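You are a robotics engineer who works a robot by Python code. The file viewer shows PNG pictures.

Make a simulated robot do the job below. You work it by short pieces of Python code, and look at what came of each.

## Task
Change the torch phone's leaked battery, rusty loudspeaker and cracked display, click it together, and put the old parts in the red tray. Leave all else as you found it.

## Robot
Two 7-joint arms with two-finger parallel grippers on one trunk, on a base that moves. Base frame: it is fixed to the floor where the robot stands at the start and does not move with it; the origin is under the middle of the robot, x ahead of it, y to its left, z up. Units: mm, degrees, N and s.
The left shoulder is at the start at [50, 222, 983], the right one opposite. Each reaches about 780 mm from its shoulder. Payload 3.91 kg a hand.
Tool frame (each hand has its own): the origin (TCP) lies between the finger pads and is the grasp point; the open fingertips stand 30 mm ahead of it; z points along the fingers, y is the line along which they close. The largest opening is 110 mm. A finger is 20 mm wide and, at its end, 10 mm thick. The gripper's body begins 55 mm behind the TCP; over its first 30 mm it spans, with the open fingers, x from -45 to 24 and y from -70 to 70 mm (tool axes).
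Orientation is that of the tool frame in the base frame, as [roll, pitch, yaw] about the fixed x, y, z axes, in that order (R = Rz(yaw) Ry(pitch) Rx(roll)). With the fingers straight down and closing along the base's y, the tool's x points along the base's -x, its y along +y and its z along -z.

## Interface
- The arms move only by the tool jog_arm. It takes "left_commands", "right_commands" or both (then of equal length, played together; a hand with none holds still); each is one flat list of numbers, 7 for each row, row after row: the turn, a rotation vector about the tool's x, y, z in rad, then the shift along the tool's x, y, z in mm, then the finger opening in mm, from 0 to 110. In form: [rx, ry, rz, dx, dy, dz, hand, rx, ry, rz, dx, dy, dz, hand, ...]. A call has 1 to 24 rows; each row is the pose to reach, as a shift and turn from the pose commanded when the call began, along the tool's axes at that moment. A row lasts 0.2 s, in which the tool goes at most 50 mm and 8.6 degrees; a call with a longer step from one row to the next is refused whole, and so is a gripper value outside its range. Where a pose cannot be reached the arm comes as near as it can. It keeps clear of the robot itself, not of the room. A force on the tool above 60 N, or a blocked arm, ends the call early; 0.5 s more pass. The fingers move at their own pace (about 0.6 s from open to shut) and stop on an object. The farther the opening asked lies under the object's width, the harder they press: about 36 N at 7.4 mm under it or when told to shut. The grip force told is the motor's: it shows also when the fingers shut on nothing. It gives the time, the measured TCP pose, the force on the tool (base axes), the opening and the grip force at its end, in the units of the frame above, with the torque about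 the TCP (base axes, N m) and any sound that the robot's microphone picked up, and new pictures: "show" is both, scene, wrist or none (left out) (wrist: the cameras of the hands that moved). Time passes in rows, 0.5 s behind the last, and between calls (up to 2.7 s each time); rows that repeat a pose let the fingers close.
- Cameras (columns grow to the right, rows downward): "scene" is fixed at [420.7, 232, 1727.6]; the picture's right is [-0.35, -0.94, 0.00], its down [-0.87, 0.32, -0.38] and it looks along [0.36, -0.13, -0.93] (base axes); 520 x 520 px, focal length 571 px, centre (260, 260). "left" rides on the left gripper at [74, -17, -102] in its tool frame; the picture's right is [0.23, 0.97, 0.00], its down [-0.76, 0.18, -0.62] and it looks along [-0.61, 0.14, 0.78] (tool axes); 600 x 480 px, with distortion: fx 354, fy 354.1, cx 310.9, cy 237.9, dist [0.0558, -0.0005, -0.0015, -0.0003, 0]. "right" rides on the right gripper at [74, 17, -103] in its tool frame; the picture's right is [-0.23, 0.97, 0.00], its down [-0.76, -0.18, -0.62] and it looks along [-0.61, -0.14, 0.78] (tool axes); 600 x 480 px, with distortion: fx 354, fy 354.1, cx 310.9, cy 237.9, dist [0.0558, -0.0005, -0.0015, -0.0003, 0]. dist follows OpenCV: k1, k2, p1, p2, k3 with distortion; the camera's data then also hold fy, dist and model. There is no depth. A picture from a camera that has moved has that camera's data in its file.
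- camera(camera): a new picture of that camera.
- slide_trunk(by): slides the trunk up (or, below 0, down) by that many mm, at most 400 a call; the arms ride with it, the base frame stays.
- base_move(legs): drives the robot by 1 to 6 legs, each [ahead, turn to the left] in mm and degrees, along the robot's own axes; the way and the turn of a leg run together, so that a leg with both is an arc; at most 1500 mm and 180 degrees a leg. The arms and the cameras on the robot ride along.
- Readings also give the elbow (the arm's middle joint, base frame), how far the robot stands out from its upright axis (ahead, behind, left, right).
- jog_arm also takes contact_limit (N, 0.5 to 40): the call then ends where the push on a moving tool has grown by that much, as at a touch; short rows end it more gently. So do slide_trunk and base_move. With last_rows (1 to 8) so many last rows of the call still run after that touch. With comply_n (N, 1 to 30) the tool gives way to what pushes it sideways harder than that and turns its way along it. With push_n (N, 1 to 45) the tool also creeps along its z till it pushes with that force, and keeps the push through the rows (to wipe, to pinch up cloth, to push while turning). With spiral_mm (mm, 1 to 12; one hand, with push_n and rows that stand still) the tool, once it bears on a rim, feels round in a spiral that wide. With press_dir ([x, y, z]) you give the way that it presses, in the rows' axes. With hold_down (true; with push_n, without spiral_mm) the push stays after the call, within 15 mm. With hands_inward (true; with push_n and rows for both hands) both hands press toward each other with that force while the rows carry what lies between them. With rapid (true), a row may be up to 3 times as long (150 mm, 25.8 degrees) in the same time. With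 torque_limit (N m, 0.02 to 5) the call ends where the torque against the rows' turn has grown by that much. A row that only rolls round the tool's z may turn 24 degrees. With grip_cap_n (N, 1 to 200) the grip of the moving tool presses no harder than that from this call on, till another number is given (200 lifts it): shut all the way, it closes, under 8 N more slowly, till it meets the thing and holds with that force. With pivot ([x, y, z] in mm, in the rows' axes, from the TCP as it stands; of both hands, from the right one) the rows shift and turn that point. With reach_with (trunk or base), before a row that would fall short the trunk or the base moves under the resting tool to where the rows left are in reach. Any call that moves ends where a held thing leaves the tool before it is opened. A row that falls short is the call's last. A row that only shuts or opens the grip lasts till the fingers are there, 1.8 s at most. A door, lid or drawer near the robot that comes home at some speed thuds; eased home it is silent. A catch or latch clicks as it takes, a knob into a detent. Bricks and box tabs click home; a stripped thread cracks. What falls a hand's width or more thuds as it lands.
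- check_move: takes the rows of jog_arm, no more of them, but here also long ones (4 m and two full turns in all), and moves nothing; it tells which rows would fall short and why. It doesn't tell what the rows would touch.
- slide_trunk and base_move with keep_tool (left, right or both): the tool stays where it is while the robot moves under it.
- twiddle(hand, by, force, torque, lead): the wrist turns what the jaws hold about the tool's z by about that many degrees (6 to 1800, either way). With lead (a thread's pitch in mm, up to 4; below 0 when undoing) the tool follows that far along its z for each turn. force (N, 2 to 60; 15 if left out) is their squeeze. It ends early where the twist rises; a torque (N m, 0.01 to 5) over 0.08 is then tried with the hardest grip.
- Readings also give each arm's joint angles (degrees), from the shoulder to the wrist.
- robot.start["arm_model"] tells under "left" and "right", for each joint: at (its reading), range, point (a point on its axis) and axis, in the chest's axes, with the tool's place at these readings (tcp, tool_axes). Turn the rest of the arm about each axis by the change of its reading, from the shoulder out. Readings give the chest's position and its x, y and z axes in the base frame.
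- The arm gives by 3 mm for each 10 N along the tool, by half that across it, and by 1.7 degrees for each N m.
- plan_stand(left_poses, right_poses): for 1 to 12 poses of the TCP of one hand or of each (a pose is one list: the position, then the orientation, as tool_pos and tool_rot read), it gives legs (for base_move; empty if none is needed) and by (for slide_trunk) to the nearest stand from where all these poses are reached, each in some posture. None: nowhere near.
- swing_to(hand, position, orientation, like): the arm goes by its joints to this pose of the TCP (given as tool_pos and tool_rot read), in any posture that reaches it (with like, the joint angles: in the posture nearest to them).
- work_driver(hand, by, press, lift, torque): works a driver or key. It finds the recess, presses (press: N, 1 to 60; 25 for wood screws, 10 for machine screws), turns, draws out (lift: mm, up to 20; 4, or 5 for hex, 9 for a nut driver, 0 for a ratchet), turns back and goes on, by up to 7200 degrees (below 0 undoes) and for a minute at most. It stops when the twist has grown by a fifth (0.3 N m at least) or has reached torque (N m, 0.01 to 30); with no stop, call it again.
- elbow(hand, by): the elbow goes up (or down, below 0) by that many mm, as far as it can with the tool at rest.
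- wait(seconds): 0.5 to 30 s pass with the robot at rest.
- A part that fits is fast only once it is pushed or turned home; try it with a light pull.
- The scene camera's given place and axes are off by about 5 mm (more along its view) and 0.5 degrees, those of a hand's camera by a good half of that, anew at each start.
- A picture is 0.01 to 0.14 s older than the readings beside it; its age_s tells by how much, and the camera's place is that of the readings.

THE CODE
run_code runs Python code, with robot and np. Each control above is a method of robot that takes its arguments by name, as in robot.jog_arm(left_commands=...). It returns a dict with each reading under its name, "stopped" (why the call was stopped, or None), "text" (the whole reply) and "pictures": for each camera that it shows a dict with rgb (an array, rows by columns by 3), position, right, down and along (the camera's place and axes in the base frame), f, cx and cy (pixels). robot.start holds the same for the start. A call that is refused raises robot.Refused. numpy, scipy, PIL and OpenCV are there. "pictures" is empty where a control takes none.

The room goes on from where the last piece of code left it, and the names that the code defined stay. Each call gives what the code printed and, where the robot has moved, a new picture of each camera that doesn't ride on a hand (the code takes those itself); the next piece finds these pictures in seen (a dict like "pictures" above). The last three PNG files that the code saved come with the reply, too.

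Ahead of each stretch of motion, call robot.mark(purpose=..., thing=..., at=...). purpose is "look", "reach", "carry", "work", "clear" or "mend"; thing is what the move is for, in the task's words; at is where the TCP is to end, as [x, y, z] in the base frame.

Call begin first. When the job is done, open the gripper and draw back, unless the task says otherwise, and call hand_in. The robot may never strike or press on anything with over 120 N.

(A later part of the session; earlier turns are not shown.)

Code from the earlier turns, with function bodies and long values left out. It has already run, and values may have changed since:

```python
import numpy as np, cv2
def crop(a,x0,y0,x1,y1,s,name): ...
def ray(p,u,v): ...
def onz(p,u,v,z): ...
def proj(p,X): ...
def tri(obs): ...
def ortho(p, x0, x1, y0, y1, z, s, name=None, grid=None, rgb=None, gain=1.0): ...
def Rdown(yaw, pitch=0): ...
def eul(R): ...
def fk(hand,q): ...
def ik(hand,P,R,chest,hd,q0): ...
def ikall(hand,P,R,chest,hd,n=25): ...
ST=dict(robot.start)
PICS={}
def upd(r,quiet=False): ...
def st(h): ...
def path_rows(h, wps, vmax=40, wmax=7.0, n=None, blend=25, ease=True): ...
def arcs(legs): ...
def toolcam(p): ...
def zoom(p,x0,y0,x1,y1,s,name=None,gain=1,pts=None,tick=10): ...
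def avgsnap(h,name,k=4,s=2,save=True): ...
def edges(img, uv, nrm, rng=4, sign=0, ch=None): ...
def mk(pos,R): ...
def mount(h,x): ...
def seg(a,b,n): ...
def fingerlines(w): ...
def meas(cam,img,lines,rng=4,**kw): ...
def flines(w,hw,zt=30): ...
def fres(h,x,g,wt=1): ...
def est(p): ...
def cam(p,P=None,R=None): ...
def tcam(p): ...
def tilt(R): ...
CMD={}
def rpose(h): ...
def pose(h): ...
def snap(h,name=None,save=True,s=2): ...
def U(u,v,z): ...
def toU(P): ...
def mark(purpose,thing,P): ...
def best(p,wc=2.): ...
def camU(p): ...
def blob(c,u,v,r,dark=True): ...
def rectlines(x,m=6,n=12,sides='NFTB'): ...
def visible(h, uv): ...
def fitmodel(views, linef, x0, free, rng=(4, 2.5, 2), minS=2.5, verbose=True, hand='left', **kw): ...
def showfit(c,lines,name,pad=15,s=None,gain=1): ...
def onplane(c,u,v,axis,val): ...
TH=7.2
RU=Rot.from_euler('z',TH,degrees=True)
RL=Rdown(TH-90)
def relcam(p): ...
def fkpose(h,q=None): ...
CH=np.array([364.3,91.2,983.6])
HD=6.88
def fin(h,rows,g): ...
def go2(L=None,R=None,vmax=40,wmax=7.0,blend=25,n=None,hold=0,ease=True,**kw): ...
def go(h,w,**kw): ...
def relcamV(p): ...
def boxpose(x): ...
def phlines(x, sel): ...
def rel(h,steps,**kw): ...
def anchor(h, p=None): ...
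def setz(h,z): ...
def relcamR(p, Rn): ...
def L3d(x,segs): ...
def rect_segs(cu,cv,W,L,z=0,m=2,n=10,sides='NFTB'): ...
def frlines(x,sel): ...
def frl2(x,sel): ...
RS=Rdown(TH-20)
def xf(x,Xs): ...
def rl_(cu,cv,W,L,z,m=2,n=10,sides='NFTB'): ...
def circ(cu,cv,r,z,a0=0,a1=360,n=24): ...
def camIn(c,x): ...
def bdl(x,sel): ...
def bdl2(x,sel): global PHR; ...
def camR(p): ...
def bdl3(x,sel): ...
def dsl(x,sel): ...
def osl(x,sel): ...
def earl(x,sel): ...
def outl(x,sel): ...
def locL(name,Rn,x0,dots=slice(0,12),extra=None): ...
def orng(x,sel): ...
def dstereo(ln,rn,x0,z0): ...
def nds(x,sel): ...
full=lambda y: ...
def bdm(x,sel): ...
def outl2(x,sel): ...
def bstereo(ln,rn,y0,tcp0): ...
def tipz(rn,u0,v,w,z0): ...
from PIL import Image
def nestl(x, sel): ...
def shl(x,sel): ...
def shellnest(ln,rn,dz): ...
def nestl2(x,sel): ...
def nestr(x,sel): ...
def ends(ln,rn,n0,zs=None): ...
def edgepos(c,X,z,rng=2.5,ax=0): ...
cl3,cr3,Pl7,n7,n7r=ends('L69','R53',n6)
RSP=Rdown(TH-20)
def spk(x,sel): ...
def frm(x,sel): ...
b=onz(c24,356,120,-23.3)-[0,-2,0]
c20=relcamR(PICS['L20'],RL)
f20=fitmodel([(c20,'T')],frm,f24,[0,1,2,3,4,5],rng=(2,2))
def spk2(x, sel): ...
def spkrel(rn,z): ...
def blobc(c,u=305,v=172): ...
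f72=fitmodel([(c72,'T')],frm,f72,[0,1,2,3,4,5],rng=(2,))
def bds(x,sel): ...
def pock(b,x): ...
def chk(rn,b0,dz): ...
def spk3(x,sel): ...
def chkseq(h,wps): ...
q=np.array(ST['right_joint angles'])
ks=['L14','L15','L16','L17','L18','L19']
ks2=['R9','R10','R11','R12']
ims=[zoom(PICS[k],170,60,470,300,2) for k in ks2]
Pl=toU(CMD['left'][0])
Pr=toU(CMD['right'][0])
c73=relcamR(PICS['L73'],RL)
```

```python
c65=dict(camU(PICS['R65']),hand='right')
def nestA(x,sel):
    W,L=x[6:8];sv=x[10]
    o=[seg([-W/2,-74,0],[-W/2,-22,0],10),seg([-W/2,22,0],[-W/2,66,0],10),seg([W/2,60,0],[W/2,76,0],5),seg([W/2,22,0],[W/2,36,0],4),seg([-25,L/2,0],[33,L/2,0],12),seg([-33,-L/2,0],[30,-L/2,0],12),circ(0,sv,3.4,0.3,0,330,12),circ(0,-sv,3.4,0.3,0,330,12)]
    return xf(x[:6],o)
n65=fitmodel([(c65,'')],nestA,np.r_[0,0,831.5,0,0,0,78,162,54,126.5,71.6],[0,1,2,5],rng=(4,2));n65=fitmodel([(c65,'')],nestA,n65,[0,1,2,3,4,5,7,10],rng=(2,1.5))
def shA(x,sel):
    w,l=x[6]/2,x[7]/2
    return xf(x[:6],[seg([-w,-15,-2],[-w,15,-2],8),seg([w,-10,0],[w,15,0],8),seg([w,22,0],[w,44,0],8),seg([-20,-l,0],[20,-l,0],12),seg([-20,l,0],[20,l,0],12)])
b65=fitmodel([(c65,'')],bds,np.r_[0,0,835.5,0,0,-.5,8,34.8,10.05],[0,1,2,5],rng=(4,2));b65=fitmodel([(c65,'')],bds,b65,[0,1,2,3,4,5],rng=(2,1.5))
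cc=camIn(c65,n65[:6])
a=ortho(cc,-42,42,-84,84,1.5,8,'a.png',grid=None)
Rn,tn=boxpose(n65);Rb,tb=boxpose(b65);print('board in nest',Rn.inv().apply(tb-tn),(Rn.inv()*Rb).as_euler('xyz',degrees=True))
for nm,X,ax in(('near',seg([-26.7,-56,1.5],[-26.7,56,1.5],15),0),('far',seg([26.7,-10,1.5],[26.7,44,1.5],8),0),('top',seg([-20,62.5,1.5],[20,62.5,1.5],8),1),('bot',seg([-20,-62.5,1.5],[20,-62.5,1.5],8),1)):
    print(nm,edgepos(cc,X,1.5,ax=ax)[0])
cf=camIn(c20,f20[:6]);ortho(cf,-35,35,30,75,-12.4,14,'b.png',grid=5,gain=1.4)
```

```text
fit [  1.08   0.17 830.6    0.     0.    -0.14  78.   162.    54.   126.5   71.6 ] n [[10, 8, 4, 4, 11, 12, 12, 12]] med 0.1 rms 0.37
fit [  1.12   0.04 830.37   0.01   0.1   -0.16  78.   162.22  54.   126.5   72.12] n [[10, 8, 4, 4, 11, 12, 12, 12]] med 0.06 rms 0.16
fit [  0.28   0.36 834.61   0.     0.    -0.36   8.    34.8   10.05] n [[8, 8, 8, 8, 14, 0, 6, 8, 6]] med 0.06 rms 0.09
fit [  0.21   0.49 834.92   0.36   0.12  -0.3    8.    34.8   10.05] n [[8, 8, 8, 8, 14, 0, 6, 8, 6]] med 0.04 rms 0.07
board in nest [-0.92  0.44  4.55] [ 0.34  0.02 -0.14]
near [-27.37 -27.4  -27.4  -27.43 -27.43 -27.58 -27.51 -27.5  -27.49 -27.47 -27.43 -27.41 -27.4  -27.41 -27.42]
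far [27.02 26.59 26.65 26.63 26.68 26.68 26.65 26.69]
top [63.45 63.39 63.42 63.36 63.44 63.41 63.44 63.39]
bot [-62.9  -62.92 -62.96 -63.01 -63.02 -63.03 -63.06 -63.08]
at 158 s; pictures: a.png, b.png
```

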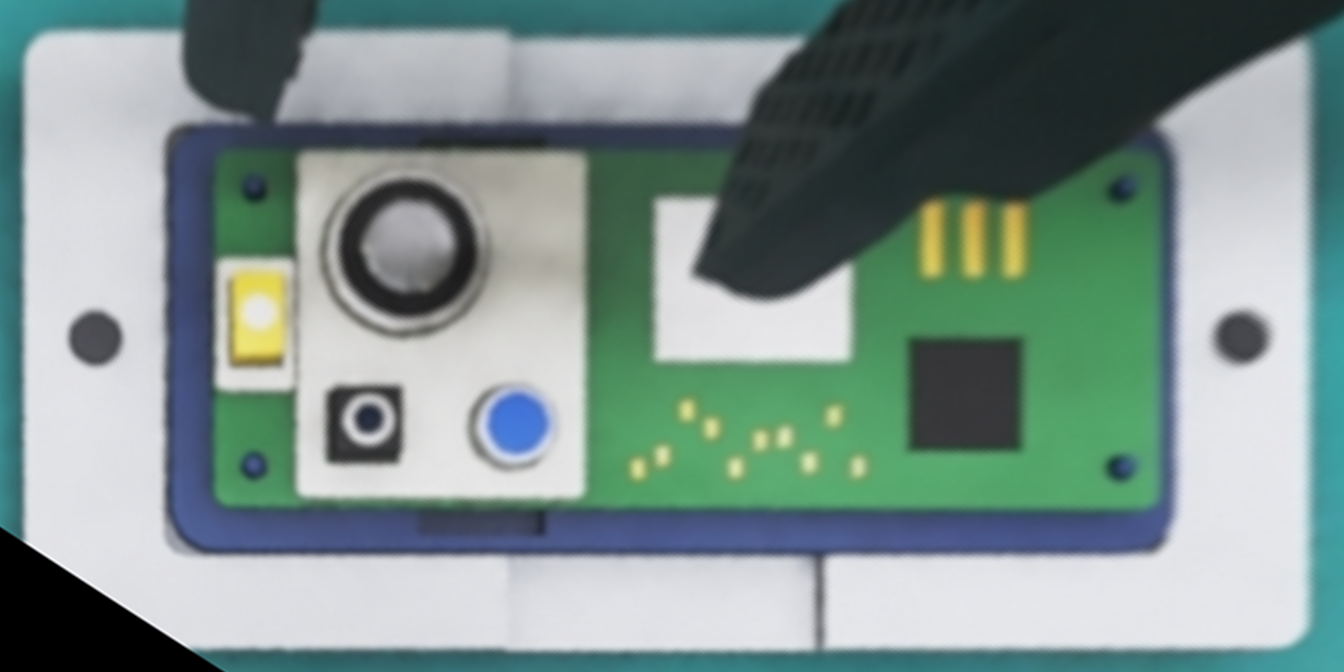

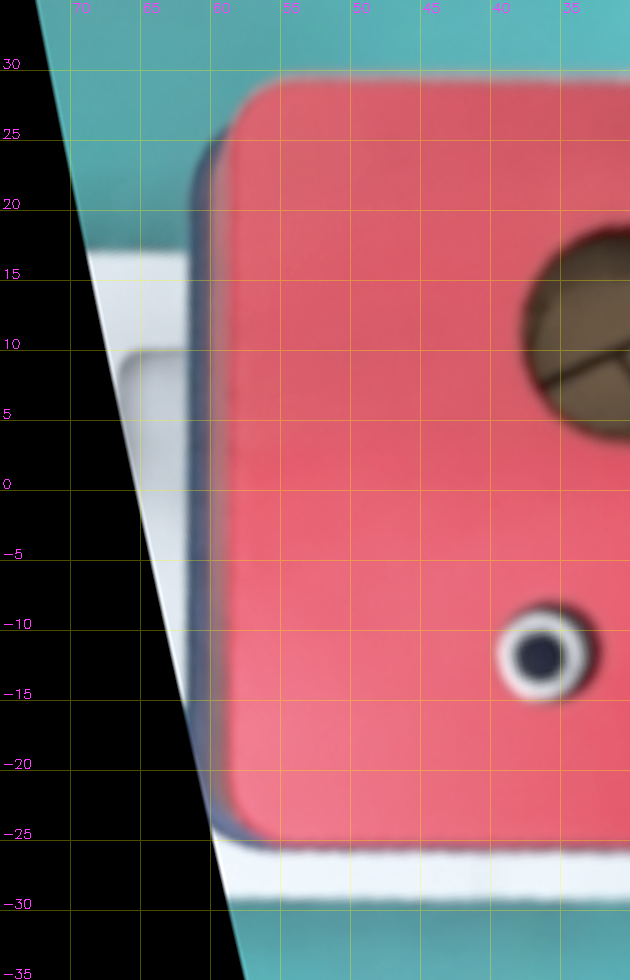

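```python
c69=dict(camU(PICS['L69']),hand='left');cc=camIn(c69,n7[:6])
a=ortho(cc,-35,35,30,75,1.5,14,None,grid=5,gain=1.4)
def prof(c,u0,u1,v0,v1,z,ax):
    im=ortho(c,u0,u1,v0,v1,z,10,None,rgb=c['f32'].astype(np.float32));return im.mean(ax)
import matplotlib;matplotlib.use('Agg');import matplotlib.pyplot as plt
fig,A=plt.subplots(3,1,figsize=(11,10))
c21=relcamR(PICS['L21'],RL);f21=fitmodel([(c21,'')],frm,f20,[0,1,2,3,4,5],rng=(2,2));cf21=camIn(c21,f21[:6])
for ax,(c,z,nm) in zip(A,((cc,1.5,'L69 nest z1.5'),(cf,-12.4,'L20 frame z-12.4'),(cf21,-25.2,'L21 z-25.2'))):
    p=prof(c,0,15,54,68,z,0);v=68-(np.arange(len(p))+.5)/10
    for i,k in enumerate('rgb'): ax.plot(v,p[:,i],k)
    ax.set_title(nm);ax.grid();ax.set_xticks(np.arange(54,68.1,1))
plt.tight_layout();plt.savefig('b.png',dpi=90)
b=ortho(cf21,-35,35,30,75,-25.2,14,None,grid=5,gain=1.4)
Image.fromarray(np.hstack([a,b])).save('a.png');print(cc['position'],cf['position'])
```

```text
Traceback (most recent call last):
  File "code131", line 5, in <module>
    import matplotlib;matplotlib.use('Agg');import matplotlib.pyplot as plt
    ^^^^^^^^^^^^^^^^^
ModuleNotFoundError: No module named 'matplotlib'
at 158 s; pictures: none, as the robot has not moved
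```

```python
c21=relcamR(PICS['L21'],RL);f21=fitmodel([(c21,'')],frm,f20,[0,1,2,3,4,5],rng=(2,2));cf21=camIn(c21,f21[:6])
for (c,z,nm) in ((cc,1.5,'L69 nest z1.5'),(cf,-12.4,'L20 frame z-12.4'),(cf21,-25.2,'L21 z-25.2')):
    p=prof(c,0,15,56,65,z,0);v=65-(np.arange(len(p))+.5)/10
    print(nm,' | '.join(f'{v[i]:.1f}:{p[i,0]:.0f},{p[i,2]:.0f}' for i in range(0,len(p),3)))
b=ortho(cf21,-35,35,30,75,-25.2,14,None,grid=5,gain=1.4)
Image.fromarray(np.hstack([a,b])).save('a.png');print(cc['position'],cf['position'])
```

```text
fit [ -0.09  -3.23 -24.26  -0.46   0.13   0.17  50.2  120.4  -12.27  39.09   3.16   8.37  34.15   7.1 ] n [[12, 12, 6, 6, 10, 12, 18]] med 0.15 rms 0.26
L69 nest z1.5 65.0:203,224 | 64.7:202,223 | 64.3:200,221 | 64.0:189,208 | 63.8:155,173 | 63.5:104,121 | 63.1:60,79 | 62.9:44,70 | 62.5:48,83 | 62.2:55,98 | 62.0:60,107 | 61.6:62,111 | 61.4:62,111 | 61.0:61,109 | 60.8:60,107 | 60.5:59,105 | 60.1:58,104 | 59.9:58,102 | 59.5:57,100 | 59.2:56,97 | 59.0:55,95 | 58.6:54,93 | 58.4:52,90 | 58.0:51,86 | 57.8:48,80 | 57.5:43,70 | 57.1:37,60 | 56.9:36,55 | 56.5:45,61 | 56.2:64,77
L20 frame z-12.4 65.0:170,190 | 64.7:174,194 | 64.3:176,197 | 64.0:178,199 | 63.8:180,200 | 63.5:180,201 | 63.1:180,201 | 62.9:180,201 | 62.5:180,201 | 62.2:178,201 | 62.0:159,185 | 61.6:110,142 | 61.4:60,95 | 61.0:43,77 | 60.8:51,80 | 60.5:62,79 | 60.1:85,80 | 59.9:119,88 | 59.5:143,92 | 59.2:153,89 | 59.0:164,85 | 58.6:179,79 | 58.4:192,74 | 58.0:204,76 | 57.8:211,80 | 57.5:211,81 | 57.1:211,80 | 56.9:210,79 | 56.5:211,78 | 56.2:211,78
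L21 z-25.2 65.0:161,180 | 64.7:181,202 | 64.3:185,206 | 64.0:185,206 | 63.8:185,206 | 63.5:184,206 | 63.1:183,205 | 62.9:176,200 | 62.5:147,174 | 62.2:97,129 | 62.0:55,89 | 61.6:48,80 | 61.4:55,85 | 61.0:57,85 | 60.8:55,81 | 60.5:52,78 | 60.1:51,76 | 59.9:51,73 | 59.5:59,70 | 59.2:85,77 | 59.0:123,92 | 58.6:150,102 | 58.4:163,102 | 58.0:171,98 | 57.8:181,92 | 57.5:193,82 | 57.1:203,77 | 56.9:214,80 | 56.5:219,84 | 56.2:220,84
[-16.73  99.02 129.61] [-17.11  74.81 120.2 ]
at 158 s; pictures: a.png
```

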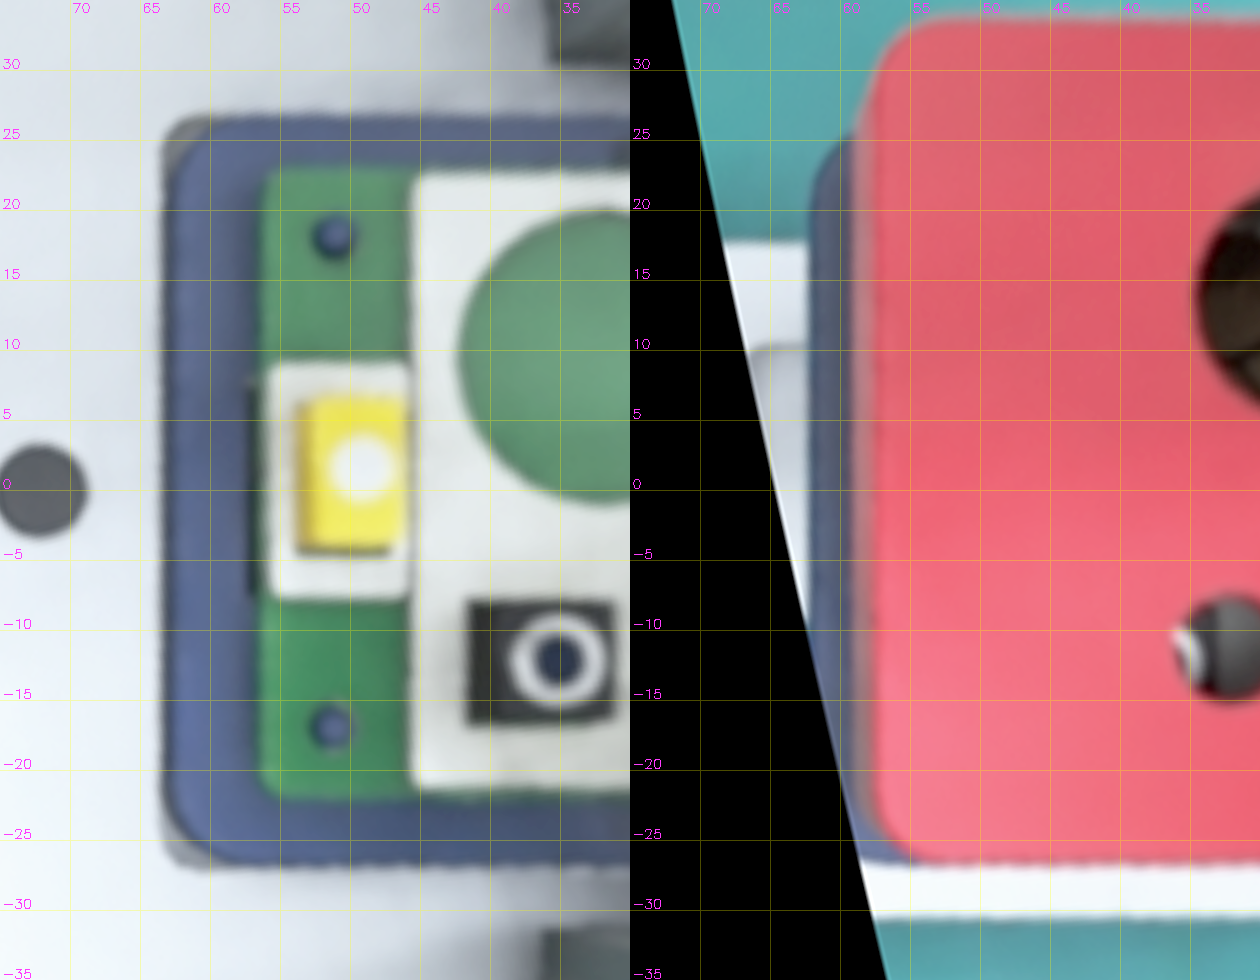

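```python
BA=13.2;RB=Rdown(TH+BA-180,-25);CORN=np.array([-9.0,0,29.5])
Bc=U(10.9,-357.1,822+28)
Pb=Bc-RB.apply(CORN);print(toU(Pb))
Rw=[(U(12,-90,912),Rdown(TH-20-49,-5),42),(U(10,-240,915),Rdown(TH-20-98,-16),44),(Pb+[0,0,22],Rdown(TH+BA-177,-25),44),(Pb,RB,44)]
Lw=[(U(225,135,905),RL,36),(U(30,15,908),RL,36),(U(-.5,2.4,903),RL,36),(U(-.5,2.4,884),RL,36)]
mark('carry','red frame onto the phone (left hand); the right reaches for the new battery',U(-.5,2.4,884))
r=go2(L=Lw,R=Rw,vmax=40,wmax=7.2,blend=22)
best(avgsnap('left','L74'),1);best(avgsnap('right','R66'),1)
```

```text
[   6.7  -358.08  880.54]
t=163.2 stopped: None | left joints allow a turn about the tool's z of: [180.0, -210.0] ; right joints allow a turn about the tool's z of: [140.0, -200.0]
  left [673.5, 170.7, 885.7] [-180.0, 0.2, 97.0] F [-0.2, -0.7, -0.1] T [0.01, 0.01, -0.02] w 49.6 g 35.8 q [116.3, 25.1, -97.3, 118.5, 113.0, -82.4, 0.5]
  cmd [ -0.5   2.4 884. ] read [ -0.9    2.61 885.7 ] fk [ -1.2    2.49 885.44] drot [-0.2  0.  -0.2] F_U [-0.29 -0.67 -0.1 ] T_U [ 0.01  0.01 -0.02] elbow [ -13.  291. 1105.]
  right [726.7, -184.5, 882.8] [-179.9, -24.9, 20.6] F [-0.8, -0.6, -0.2] T [0.0, -0.02, 0.0] w 43.6 g 0.1 q [140.7, 96.9, -119.9, 139.7, -90.6, 85.9, 31.0]
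  cmd [   6.7  -358.08  880.54] read [   7.36 -356.46  882.8 ] fk [   7.31 -356.58  880.53] drot [0.07 0.12 0.24] F_U [-0.87 -0.5  -0.2 ] T_U [-0.   -0.02  0.  ] elbow [-276. -559.  966.]
at 163 s; pictures: scene, L74.png, R66.png
```

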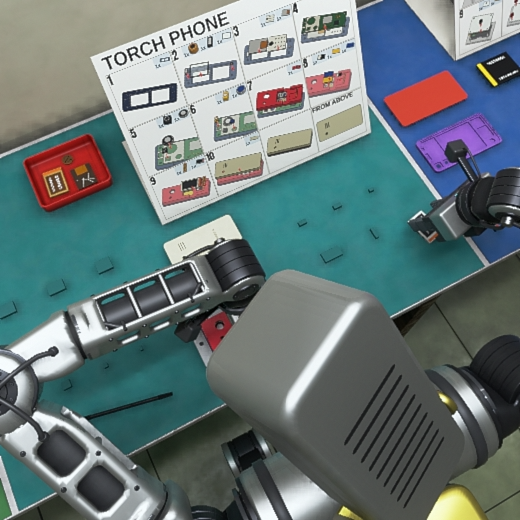

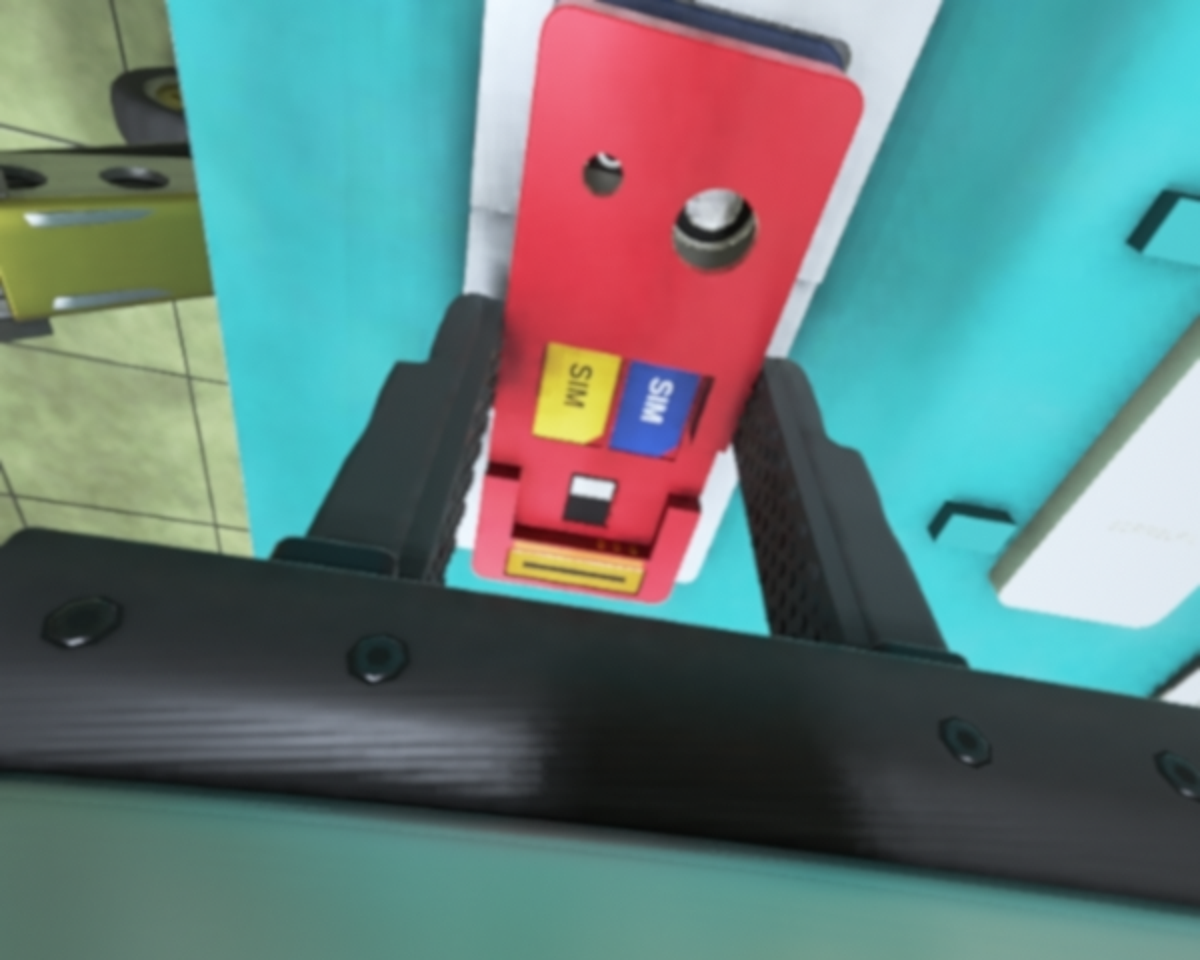

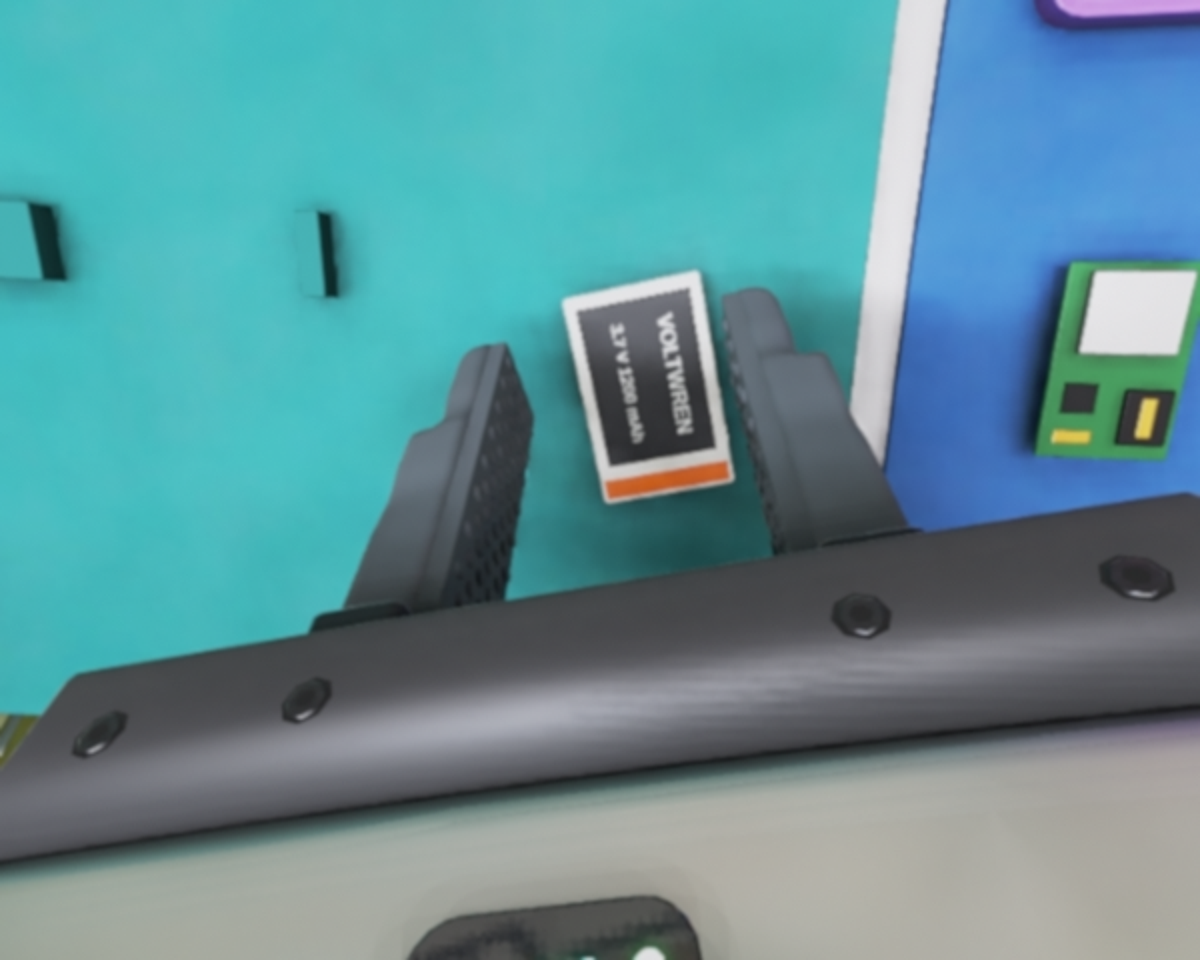

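```python
def nestF(x,sel):
    W,L=x[6:8];o=[seg([-W/2,22,0],[-W/2,58,0],12),seg([W/2,26,0],[W/2,66,0],12),seg([W/2,-75,0],[W/2,-42,0],10)]
    if 'e' in sel: o+=[seg([0,63.15,0],[22,63.15,0],8)]
    if 'n' in sel: o+=[seg([-W/2,-74,0],[-W/2,-56,0],5)]
    return xf(x[:6],o)
def framenest(ln,f0,dz,sel='e'):
    c=relcamR(PICS[ln],RL);f=fitmodel([(c,'')],frm,f0,[0,1,2,3,4,5],rng=(2,1.5))
    n=fitmodel([(c,sel)],nestF,np.r_[0.5,-2.6,dz,0,0,0,78,162],[0,1,2,5],rng=(4,2.5,1.5))
    n2=fitmodel([(c,sel)],nestF,n,[0,1,2,3,5],rng=(1.5,))
    Rn,tn=boxpose(n);print('frame in nest',Rn.inv().apply(f[:3]-tn),'yaw',f[5]-n[5]);Rn,tn=boxpose(n2);print('   free tilt',Rn.inv().apply(f[:3]-tn),'yaw',f[5]-n2[5],'tilt',f[3]-n2[3])
    showfit(c,nestF(n,sel)+frm(f,''),'a.png');return c,f,n
c74,f74,n74=framenest('L74',f72,-55)
cf74=camIn(c74,f74[:6]);a=ortho(cf74,-45,45,20,75,n74[2]-f74[2]+1.5,12,'b.png',grid=5,gain=1.4)
```

```text
fit [ -0.03  -1.99 -25.14  -0.3    0.87   0.03  50.2  120.4  -12.27  39.09   3.16   8.37  34.15   7.1 ] n [[12, 12, 6, 6, 10, 11, 15]] med 0.18 rms 0.33
fit [  1.91  -2.8  -54.9    0.     0.     0.17  78.   162.  ] n [[10, 12, 10, 7]] med 0.05 rms 0.07
fit [  1.97  -2.81 -55.06   0.25   0.     0.26  78.   162.  ] n [[10, 12, 10, 7]] med 0.05 rms 0.06
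frame in nest [-1.94  0.82 29.76] yaw -0.14450358708422603
   free tilt [-1.99  0.96 29.91] yaw -0.2333811139314237 tilt -0.5485769652810961
at 163 s; pictures: a.png, b.png
```

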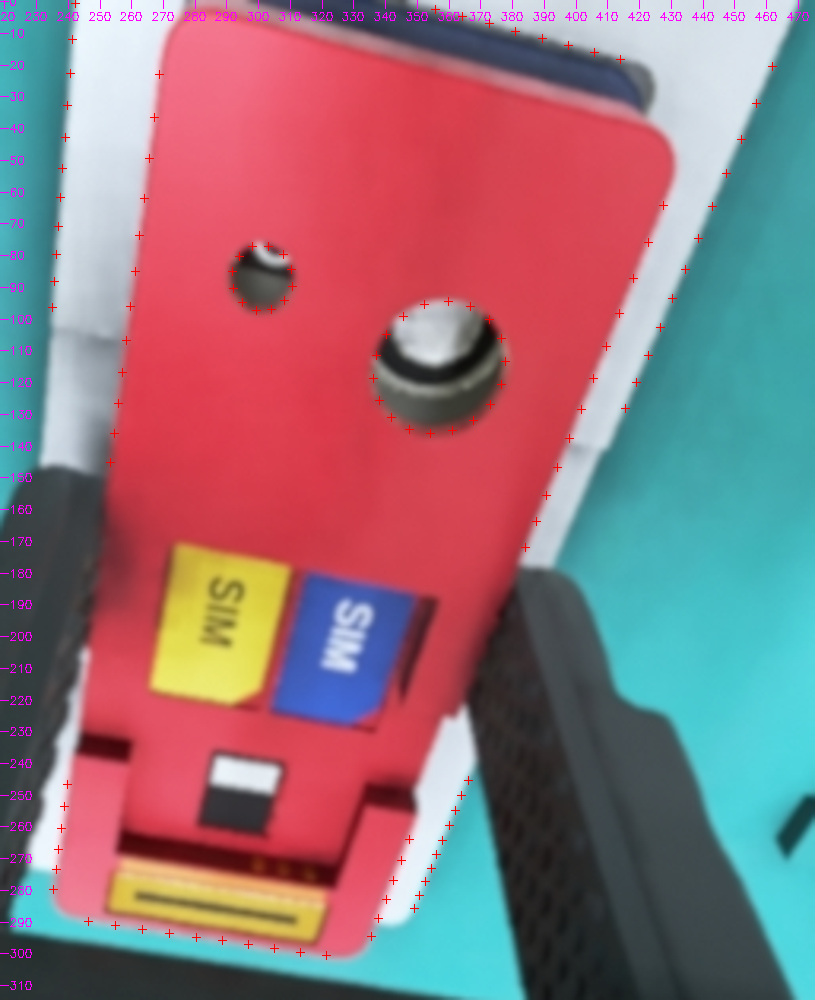

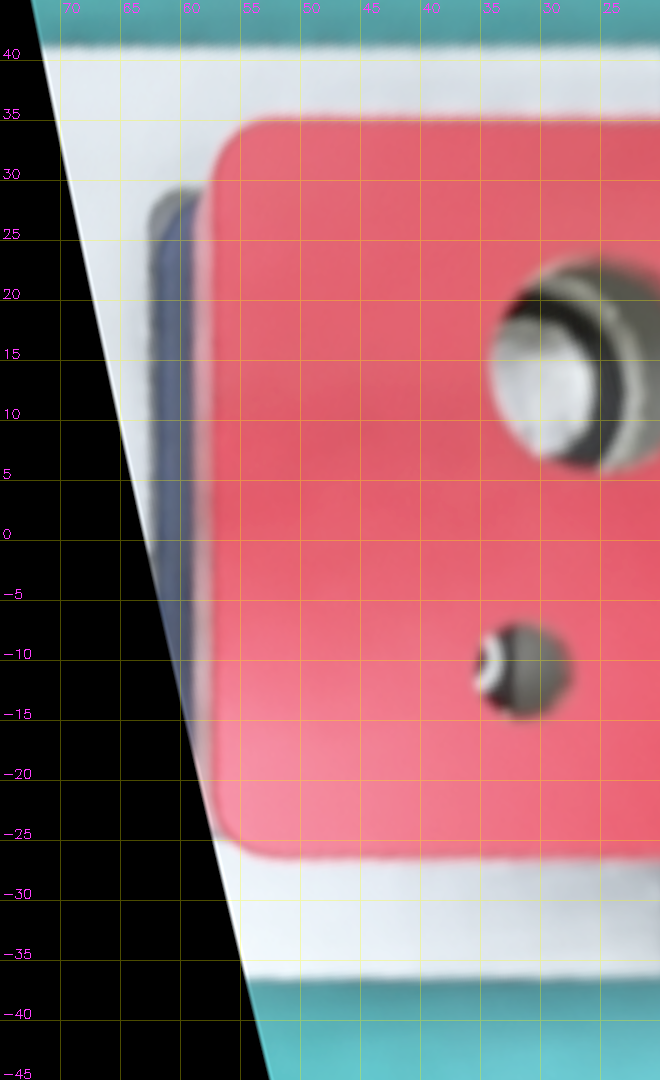

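```python
mark('carry','red frame onto the phone',U(1.2,2.4,868))
r=rel('left',[(.9,0,-1.5,36),(1.6,0,-4.5,36),(1.6,0,-7.5,36)],contact_limit=3)
best(avgsnap('left','L75',save=False),1)
FH=f72.copy();FH[:6]=[-.08,-1.85,-24.5,0,.5,.04]
def framenest(ln,n0,dz,sel='e'):
    c=relcamR(PICS[ln],RL);f=fitmodel([(c,'')],frm,FH,[0,1,2,3,4,5],rng=(2,1.5))
    n0=n0.copy();n0[2]+=dz
    n=fitmodel([(c,sel)],nestF,n0,[0,1,2,5],rng=(5,2.5,1.5))
    Rn,tn=boxpose(n);print('frame in nest',Rn.inv().apply(FH[:3]-tn),'yaw',FH[5]-n[5])
    cf=camIn(c,FH[:6]);a=ortho(cf,-45,45,20,75,n[2]-FH[2]+1.5,12,None,grid=5,gain=1.4)
    b=zoom(c,220,0,470,310,3.48)[:1080];b=np.vstack([b,np.zeros((1080-len(b),b.shape[1],3),np.uint8)])
    Image.fromarray(np.hstack([a,b])).save('a.png');return c,f,n
n_=n74.copy();n_[0]-=1.8
c75,f75,n75=framenest('L75',n_,7.5)
```

```text
t=164.2 stopped: None | left joints allow a turn about the tool's z of: [180.0, -210.0]
  left [674.4, 171.1, 877.3] [-180.0, 0.2, 97.0] F [-0.1, 0.1, -0.5] T [-0.01, -0.03, -0.02] w 49.6 g 35.9 q [115.3, 25.0, -98.1, 118.7, 111.6, -81.7, 0.6]
  cmd [  1.1   2.4 876.5] read [  0.04   2.89 877.3 ] fk [  0.68   2.66 876.52] drot [-0.2  0.  -0.2] F_U [-0.09  0.11 -0.5 ] T_U [-0.01 -0.03 -0.02] elbow [ -16.  290. 1098.]
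fit [ -0.16  -2.02 -24.95  -0.27   0.89  -0.17  50.2  120.4  -12.27  39.09   3.16   8.37  34.15   7.1 ] n [[5, 12, 6, 6, 10, 12, 18]] med 0.2 rms 0.49
fit [ -0.18  -3.14 -46.18   0.     0.     0.17  78.   162.  ] n [[11, 12, 10, 8]] med 0.04 rms 0.07
frame in nest [ 0.1   1.29 21.68] yaw -0.126943145367653
at 164 s; pictures: scene, a.png
```

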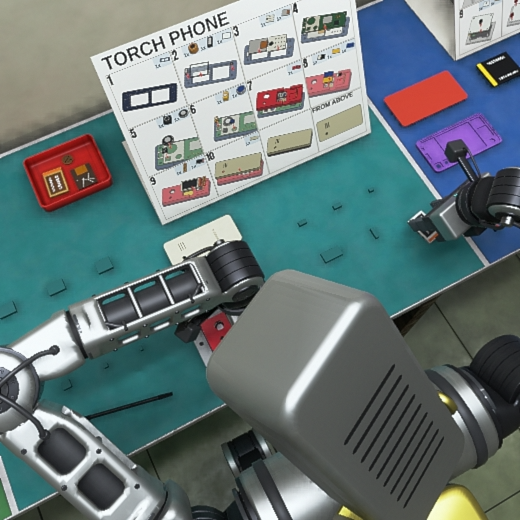

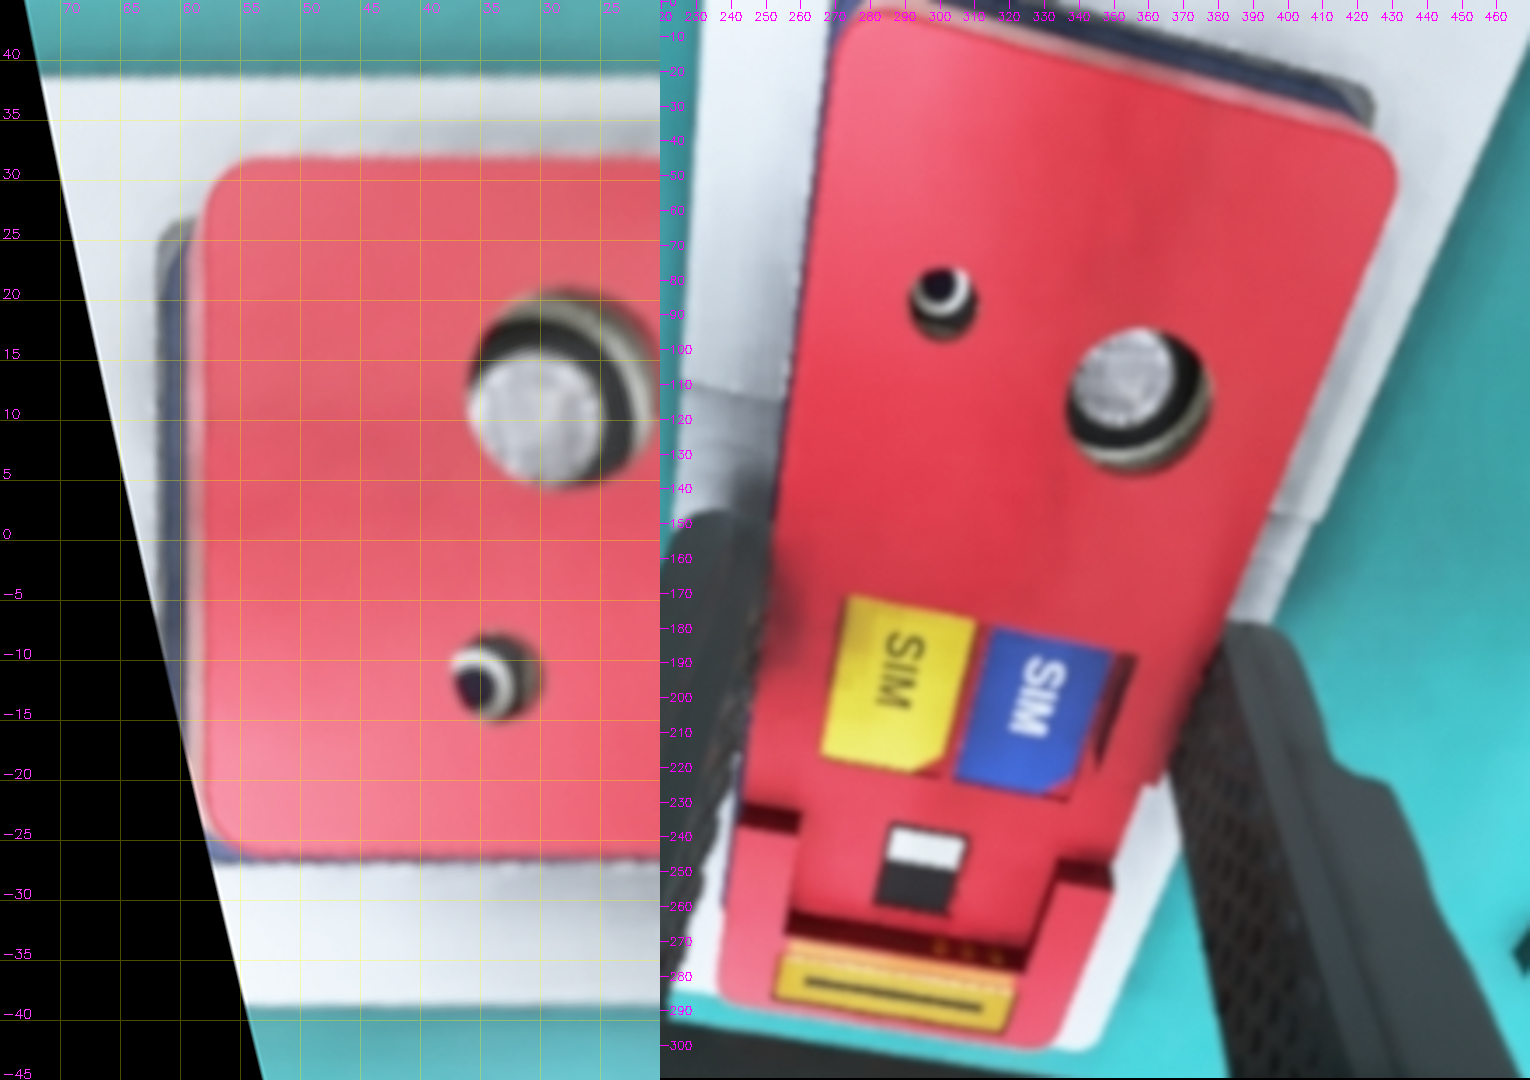

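```python
r=rel('left',[(0,-.3,-1.2*k,36) for k in range(1,9)],contact_limit=3)
print([l for l in r['text'].split('\n') if 'mean' in l or 'sound' in l or 'hear' in l])
best(avgsnap('left','L76',save=False),0)
c76,f76,n76=framenest('L76',n75,5)
```

```text
t=166.2 stopped: stopped in row 8 (left hand): the force on the tool changed by as much as was asked; the commanded pose now lies on the row's line, as far along as the tool got | left joints allow a turn about the tool's z of: [180.0, -210.0] ; stopped in row 8 (left hand): the force on the tool changed by as much as was asked; the commanded pose now lies on the row's line, as far along as the tool got
  left [674.2, 171.2, 871.7] [179.9, 0.2, 97.0] F [-0.1, -0.2, 0.6] T [0.01, 0.01, 0.0] w 49.6 g 36.0 q [116.0, 24.9, -99.4, 119.1, 111.6, -80.4, 0.6]
  cmd [  1.1   2.1 866.9] read [ -0.15   3.01 871.7 ] fk [  0.04   3.32 871.84] drot [-0.2 -0.1 -0.2] F_U [-0.12 -0.19  0.6 ] T_U [0.01 0.01 0.  ] elbow [ -16.  290. 1104.]
  !! stopped: chain uncertain
[]
fit [ -0.15  -1.88 -24.83   0.4    1.     0.08  50.2  120.4  -12.27  39.09   3.16   8.37  34.15   7.1 ] n [[12, 12, 6, 6, 10, 8, 15]] med 0.21 rms 0.39
fit [  0.64  -3.1  -41.33   0.     0.     0.16  78.   162.  ] n [[11, 12, 10, 8]] med 0.08 rms 0.11
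frame in nest [-0.71  1.25 16.83] yaw -0.1179713664194435
at 166 s; pictures: scene, a.png
```

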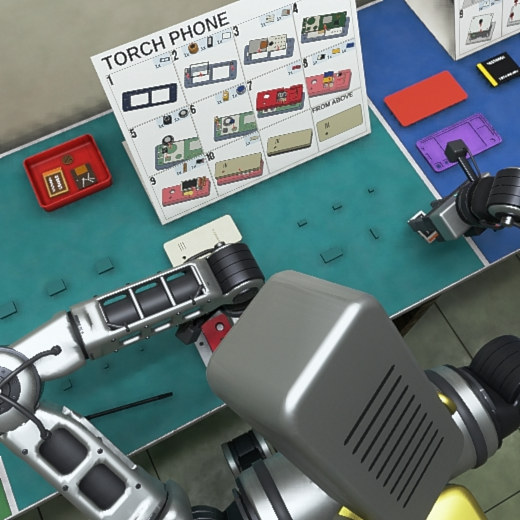

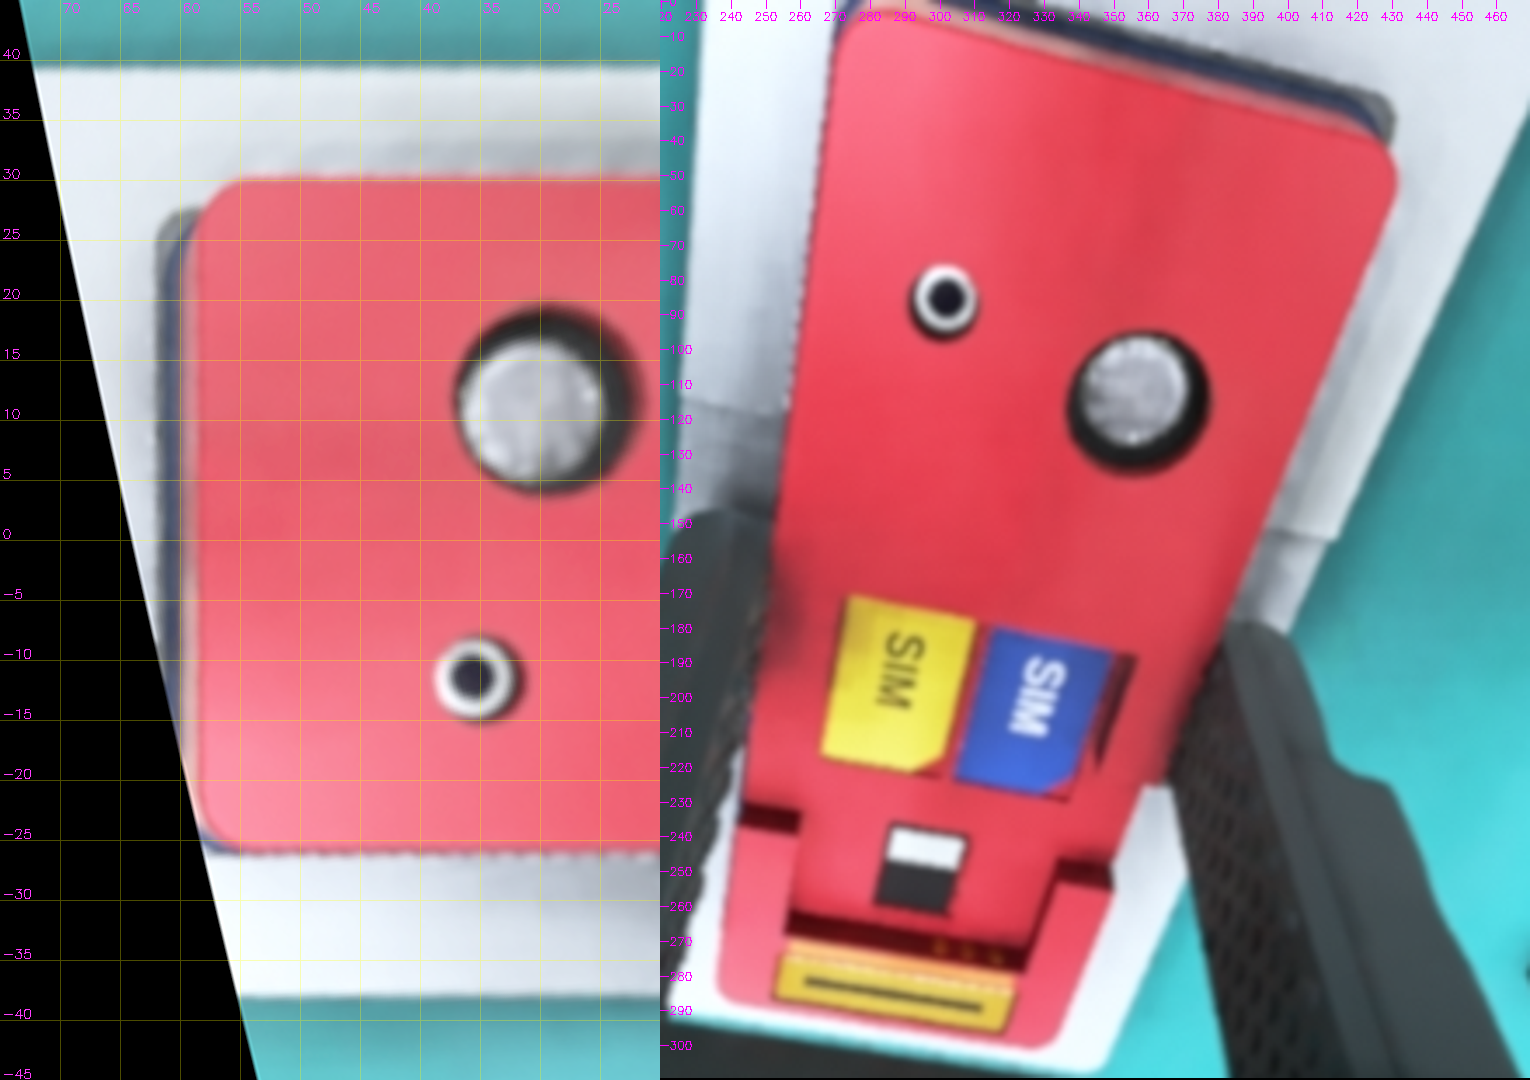

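```python
setz('left',871.3)
mark('work','press the red frame home',U(1.6,1.8,867))
r=rel('left',[(.5,-.3,-.2,36),(.5,-.3,-1,36),(.5,-.3,-2,36),(.5,-.3,-3,36),(.5,-.3,-4,36),(.5,-.3,-4,36),(.5,-.3,-4,36)])
def snd(r): print([l for l in r['text'].split('\n') if any(k in l for k in('mean','sound','hear','click'))])
snd(r)
best(avgsnap('left','L77',save=False),0)
c77,f77,n77=framenest('L77',n76,1.5)
```

```text
t=167.7 stopped: None | left joints allow a turn about the tool's z of: [180.0, -210.0] ; heard: snap
  left [674.8, 171.6, 871.6] [179.9, 0.2, 97.0] F [-0.2, 1.4, 7.1] T [0.0, 0.02, 0.0] w 49.6 g 35.9 q [115.8, 24.8, -99.5, 119.0, 111.4, -80.4, 0.6]
  cmd [  1.6   1.8 867.3] read [  0.5    3.34 871.6 ] fk [  0.43   3.22 870.72] drot [-0.2 -0.1 -0.2] F_U [-0.02  1.41  7.1 ] T_U [0.   0.02 0.  ] elbow [ -13.  288. 1099.]
['left_mean force: [-0.55, 1.02, 6.96]', 'right_mean force: [-0.06, 0.31, -0.13]', 'heard: snap']
fit [ -0.1   -1.99 -25.28   0.01   0.42  -0.09  50.2  120.4  -12.27  39.09   3.16   8.37  34.15   7.1 ] n [[10, 12, 6, 6, 10, 9, 15]] med 0.2 rms 0.43
fit [  0.16  -2.9  -40.17   0.     0.     0.17  78.   162.  ] n [[11, 12, 10, 8]] med 0.06 rms 0.11
frame in nest [-0.23  1.05 15.67] yaw -0.13477455206108813
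at 168 s; pictures: scene, a.png
```

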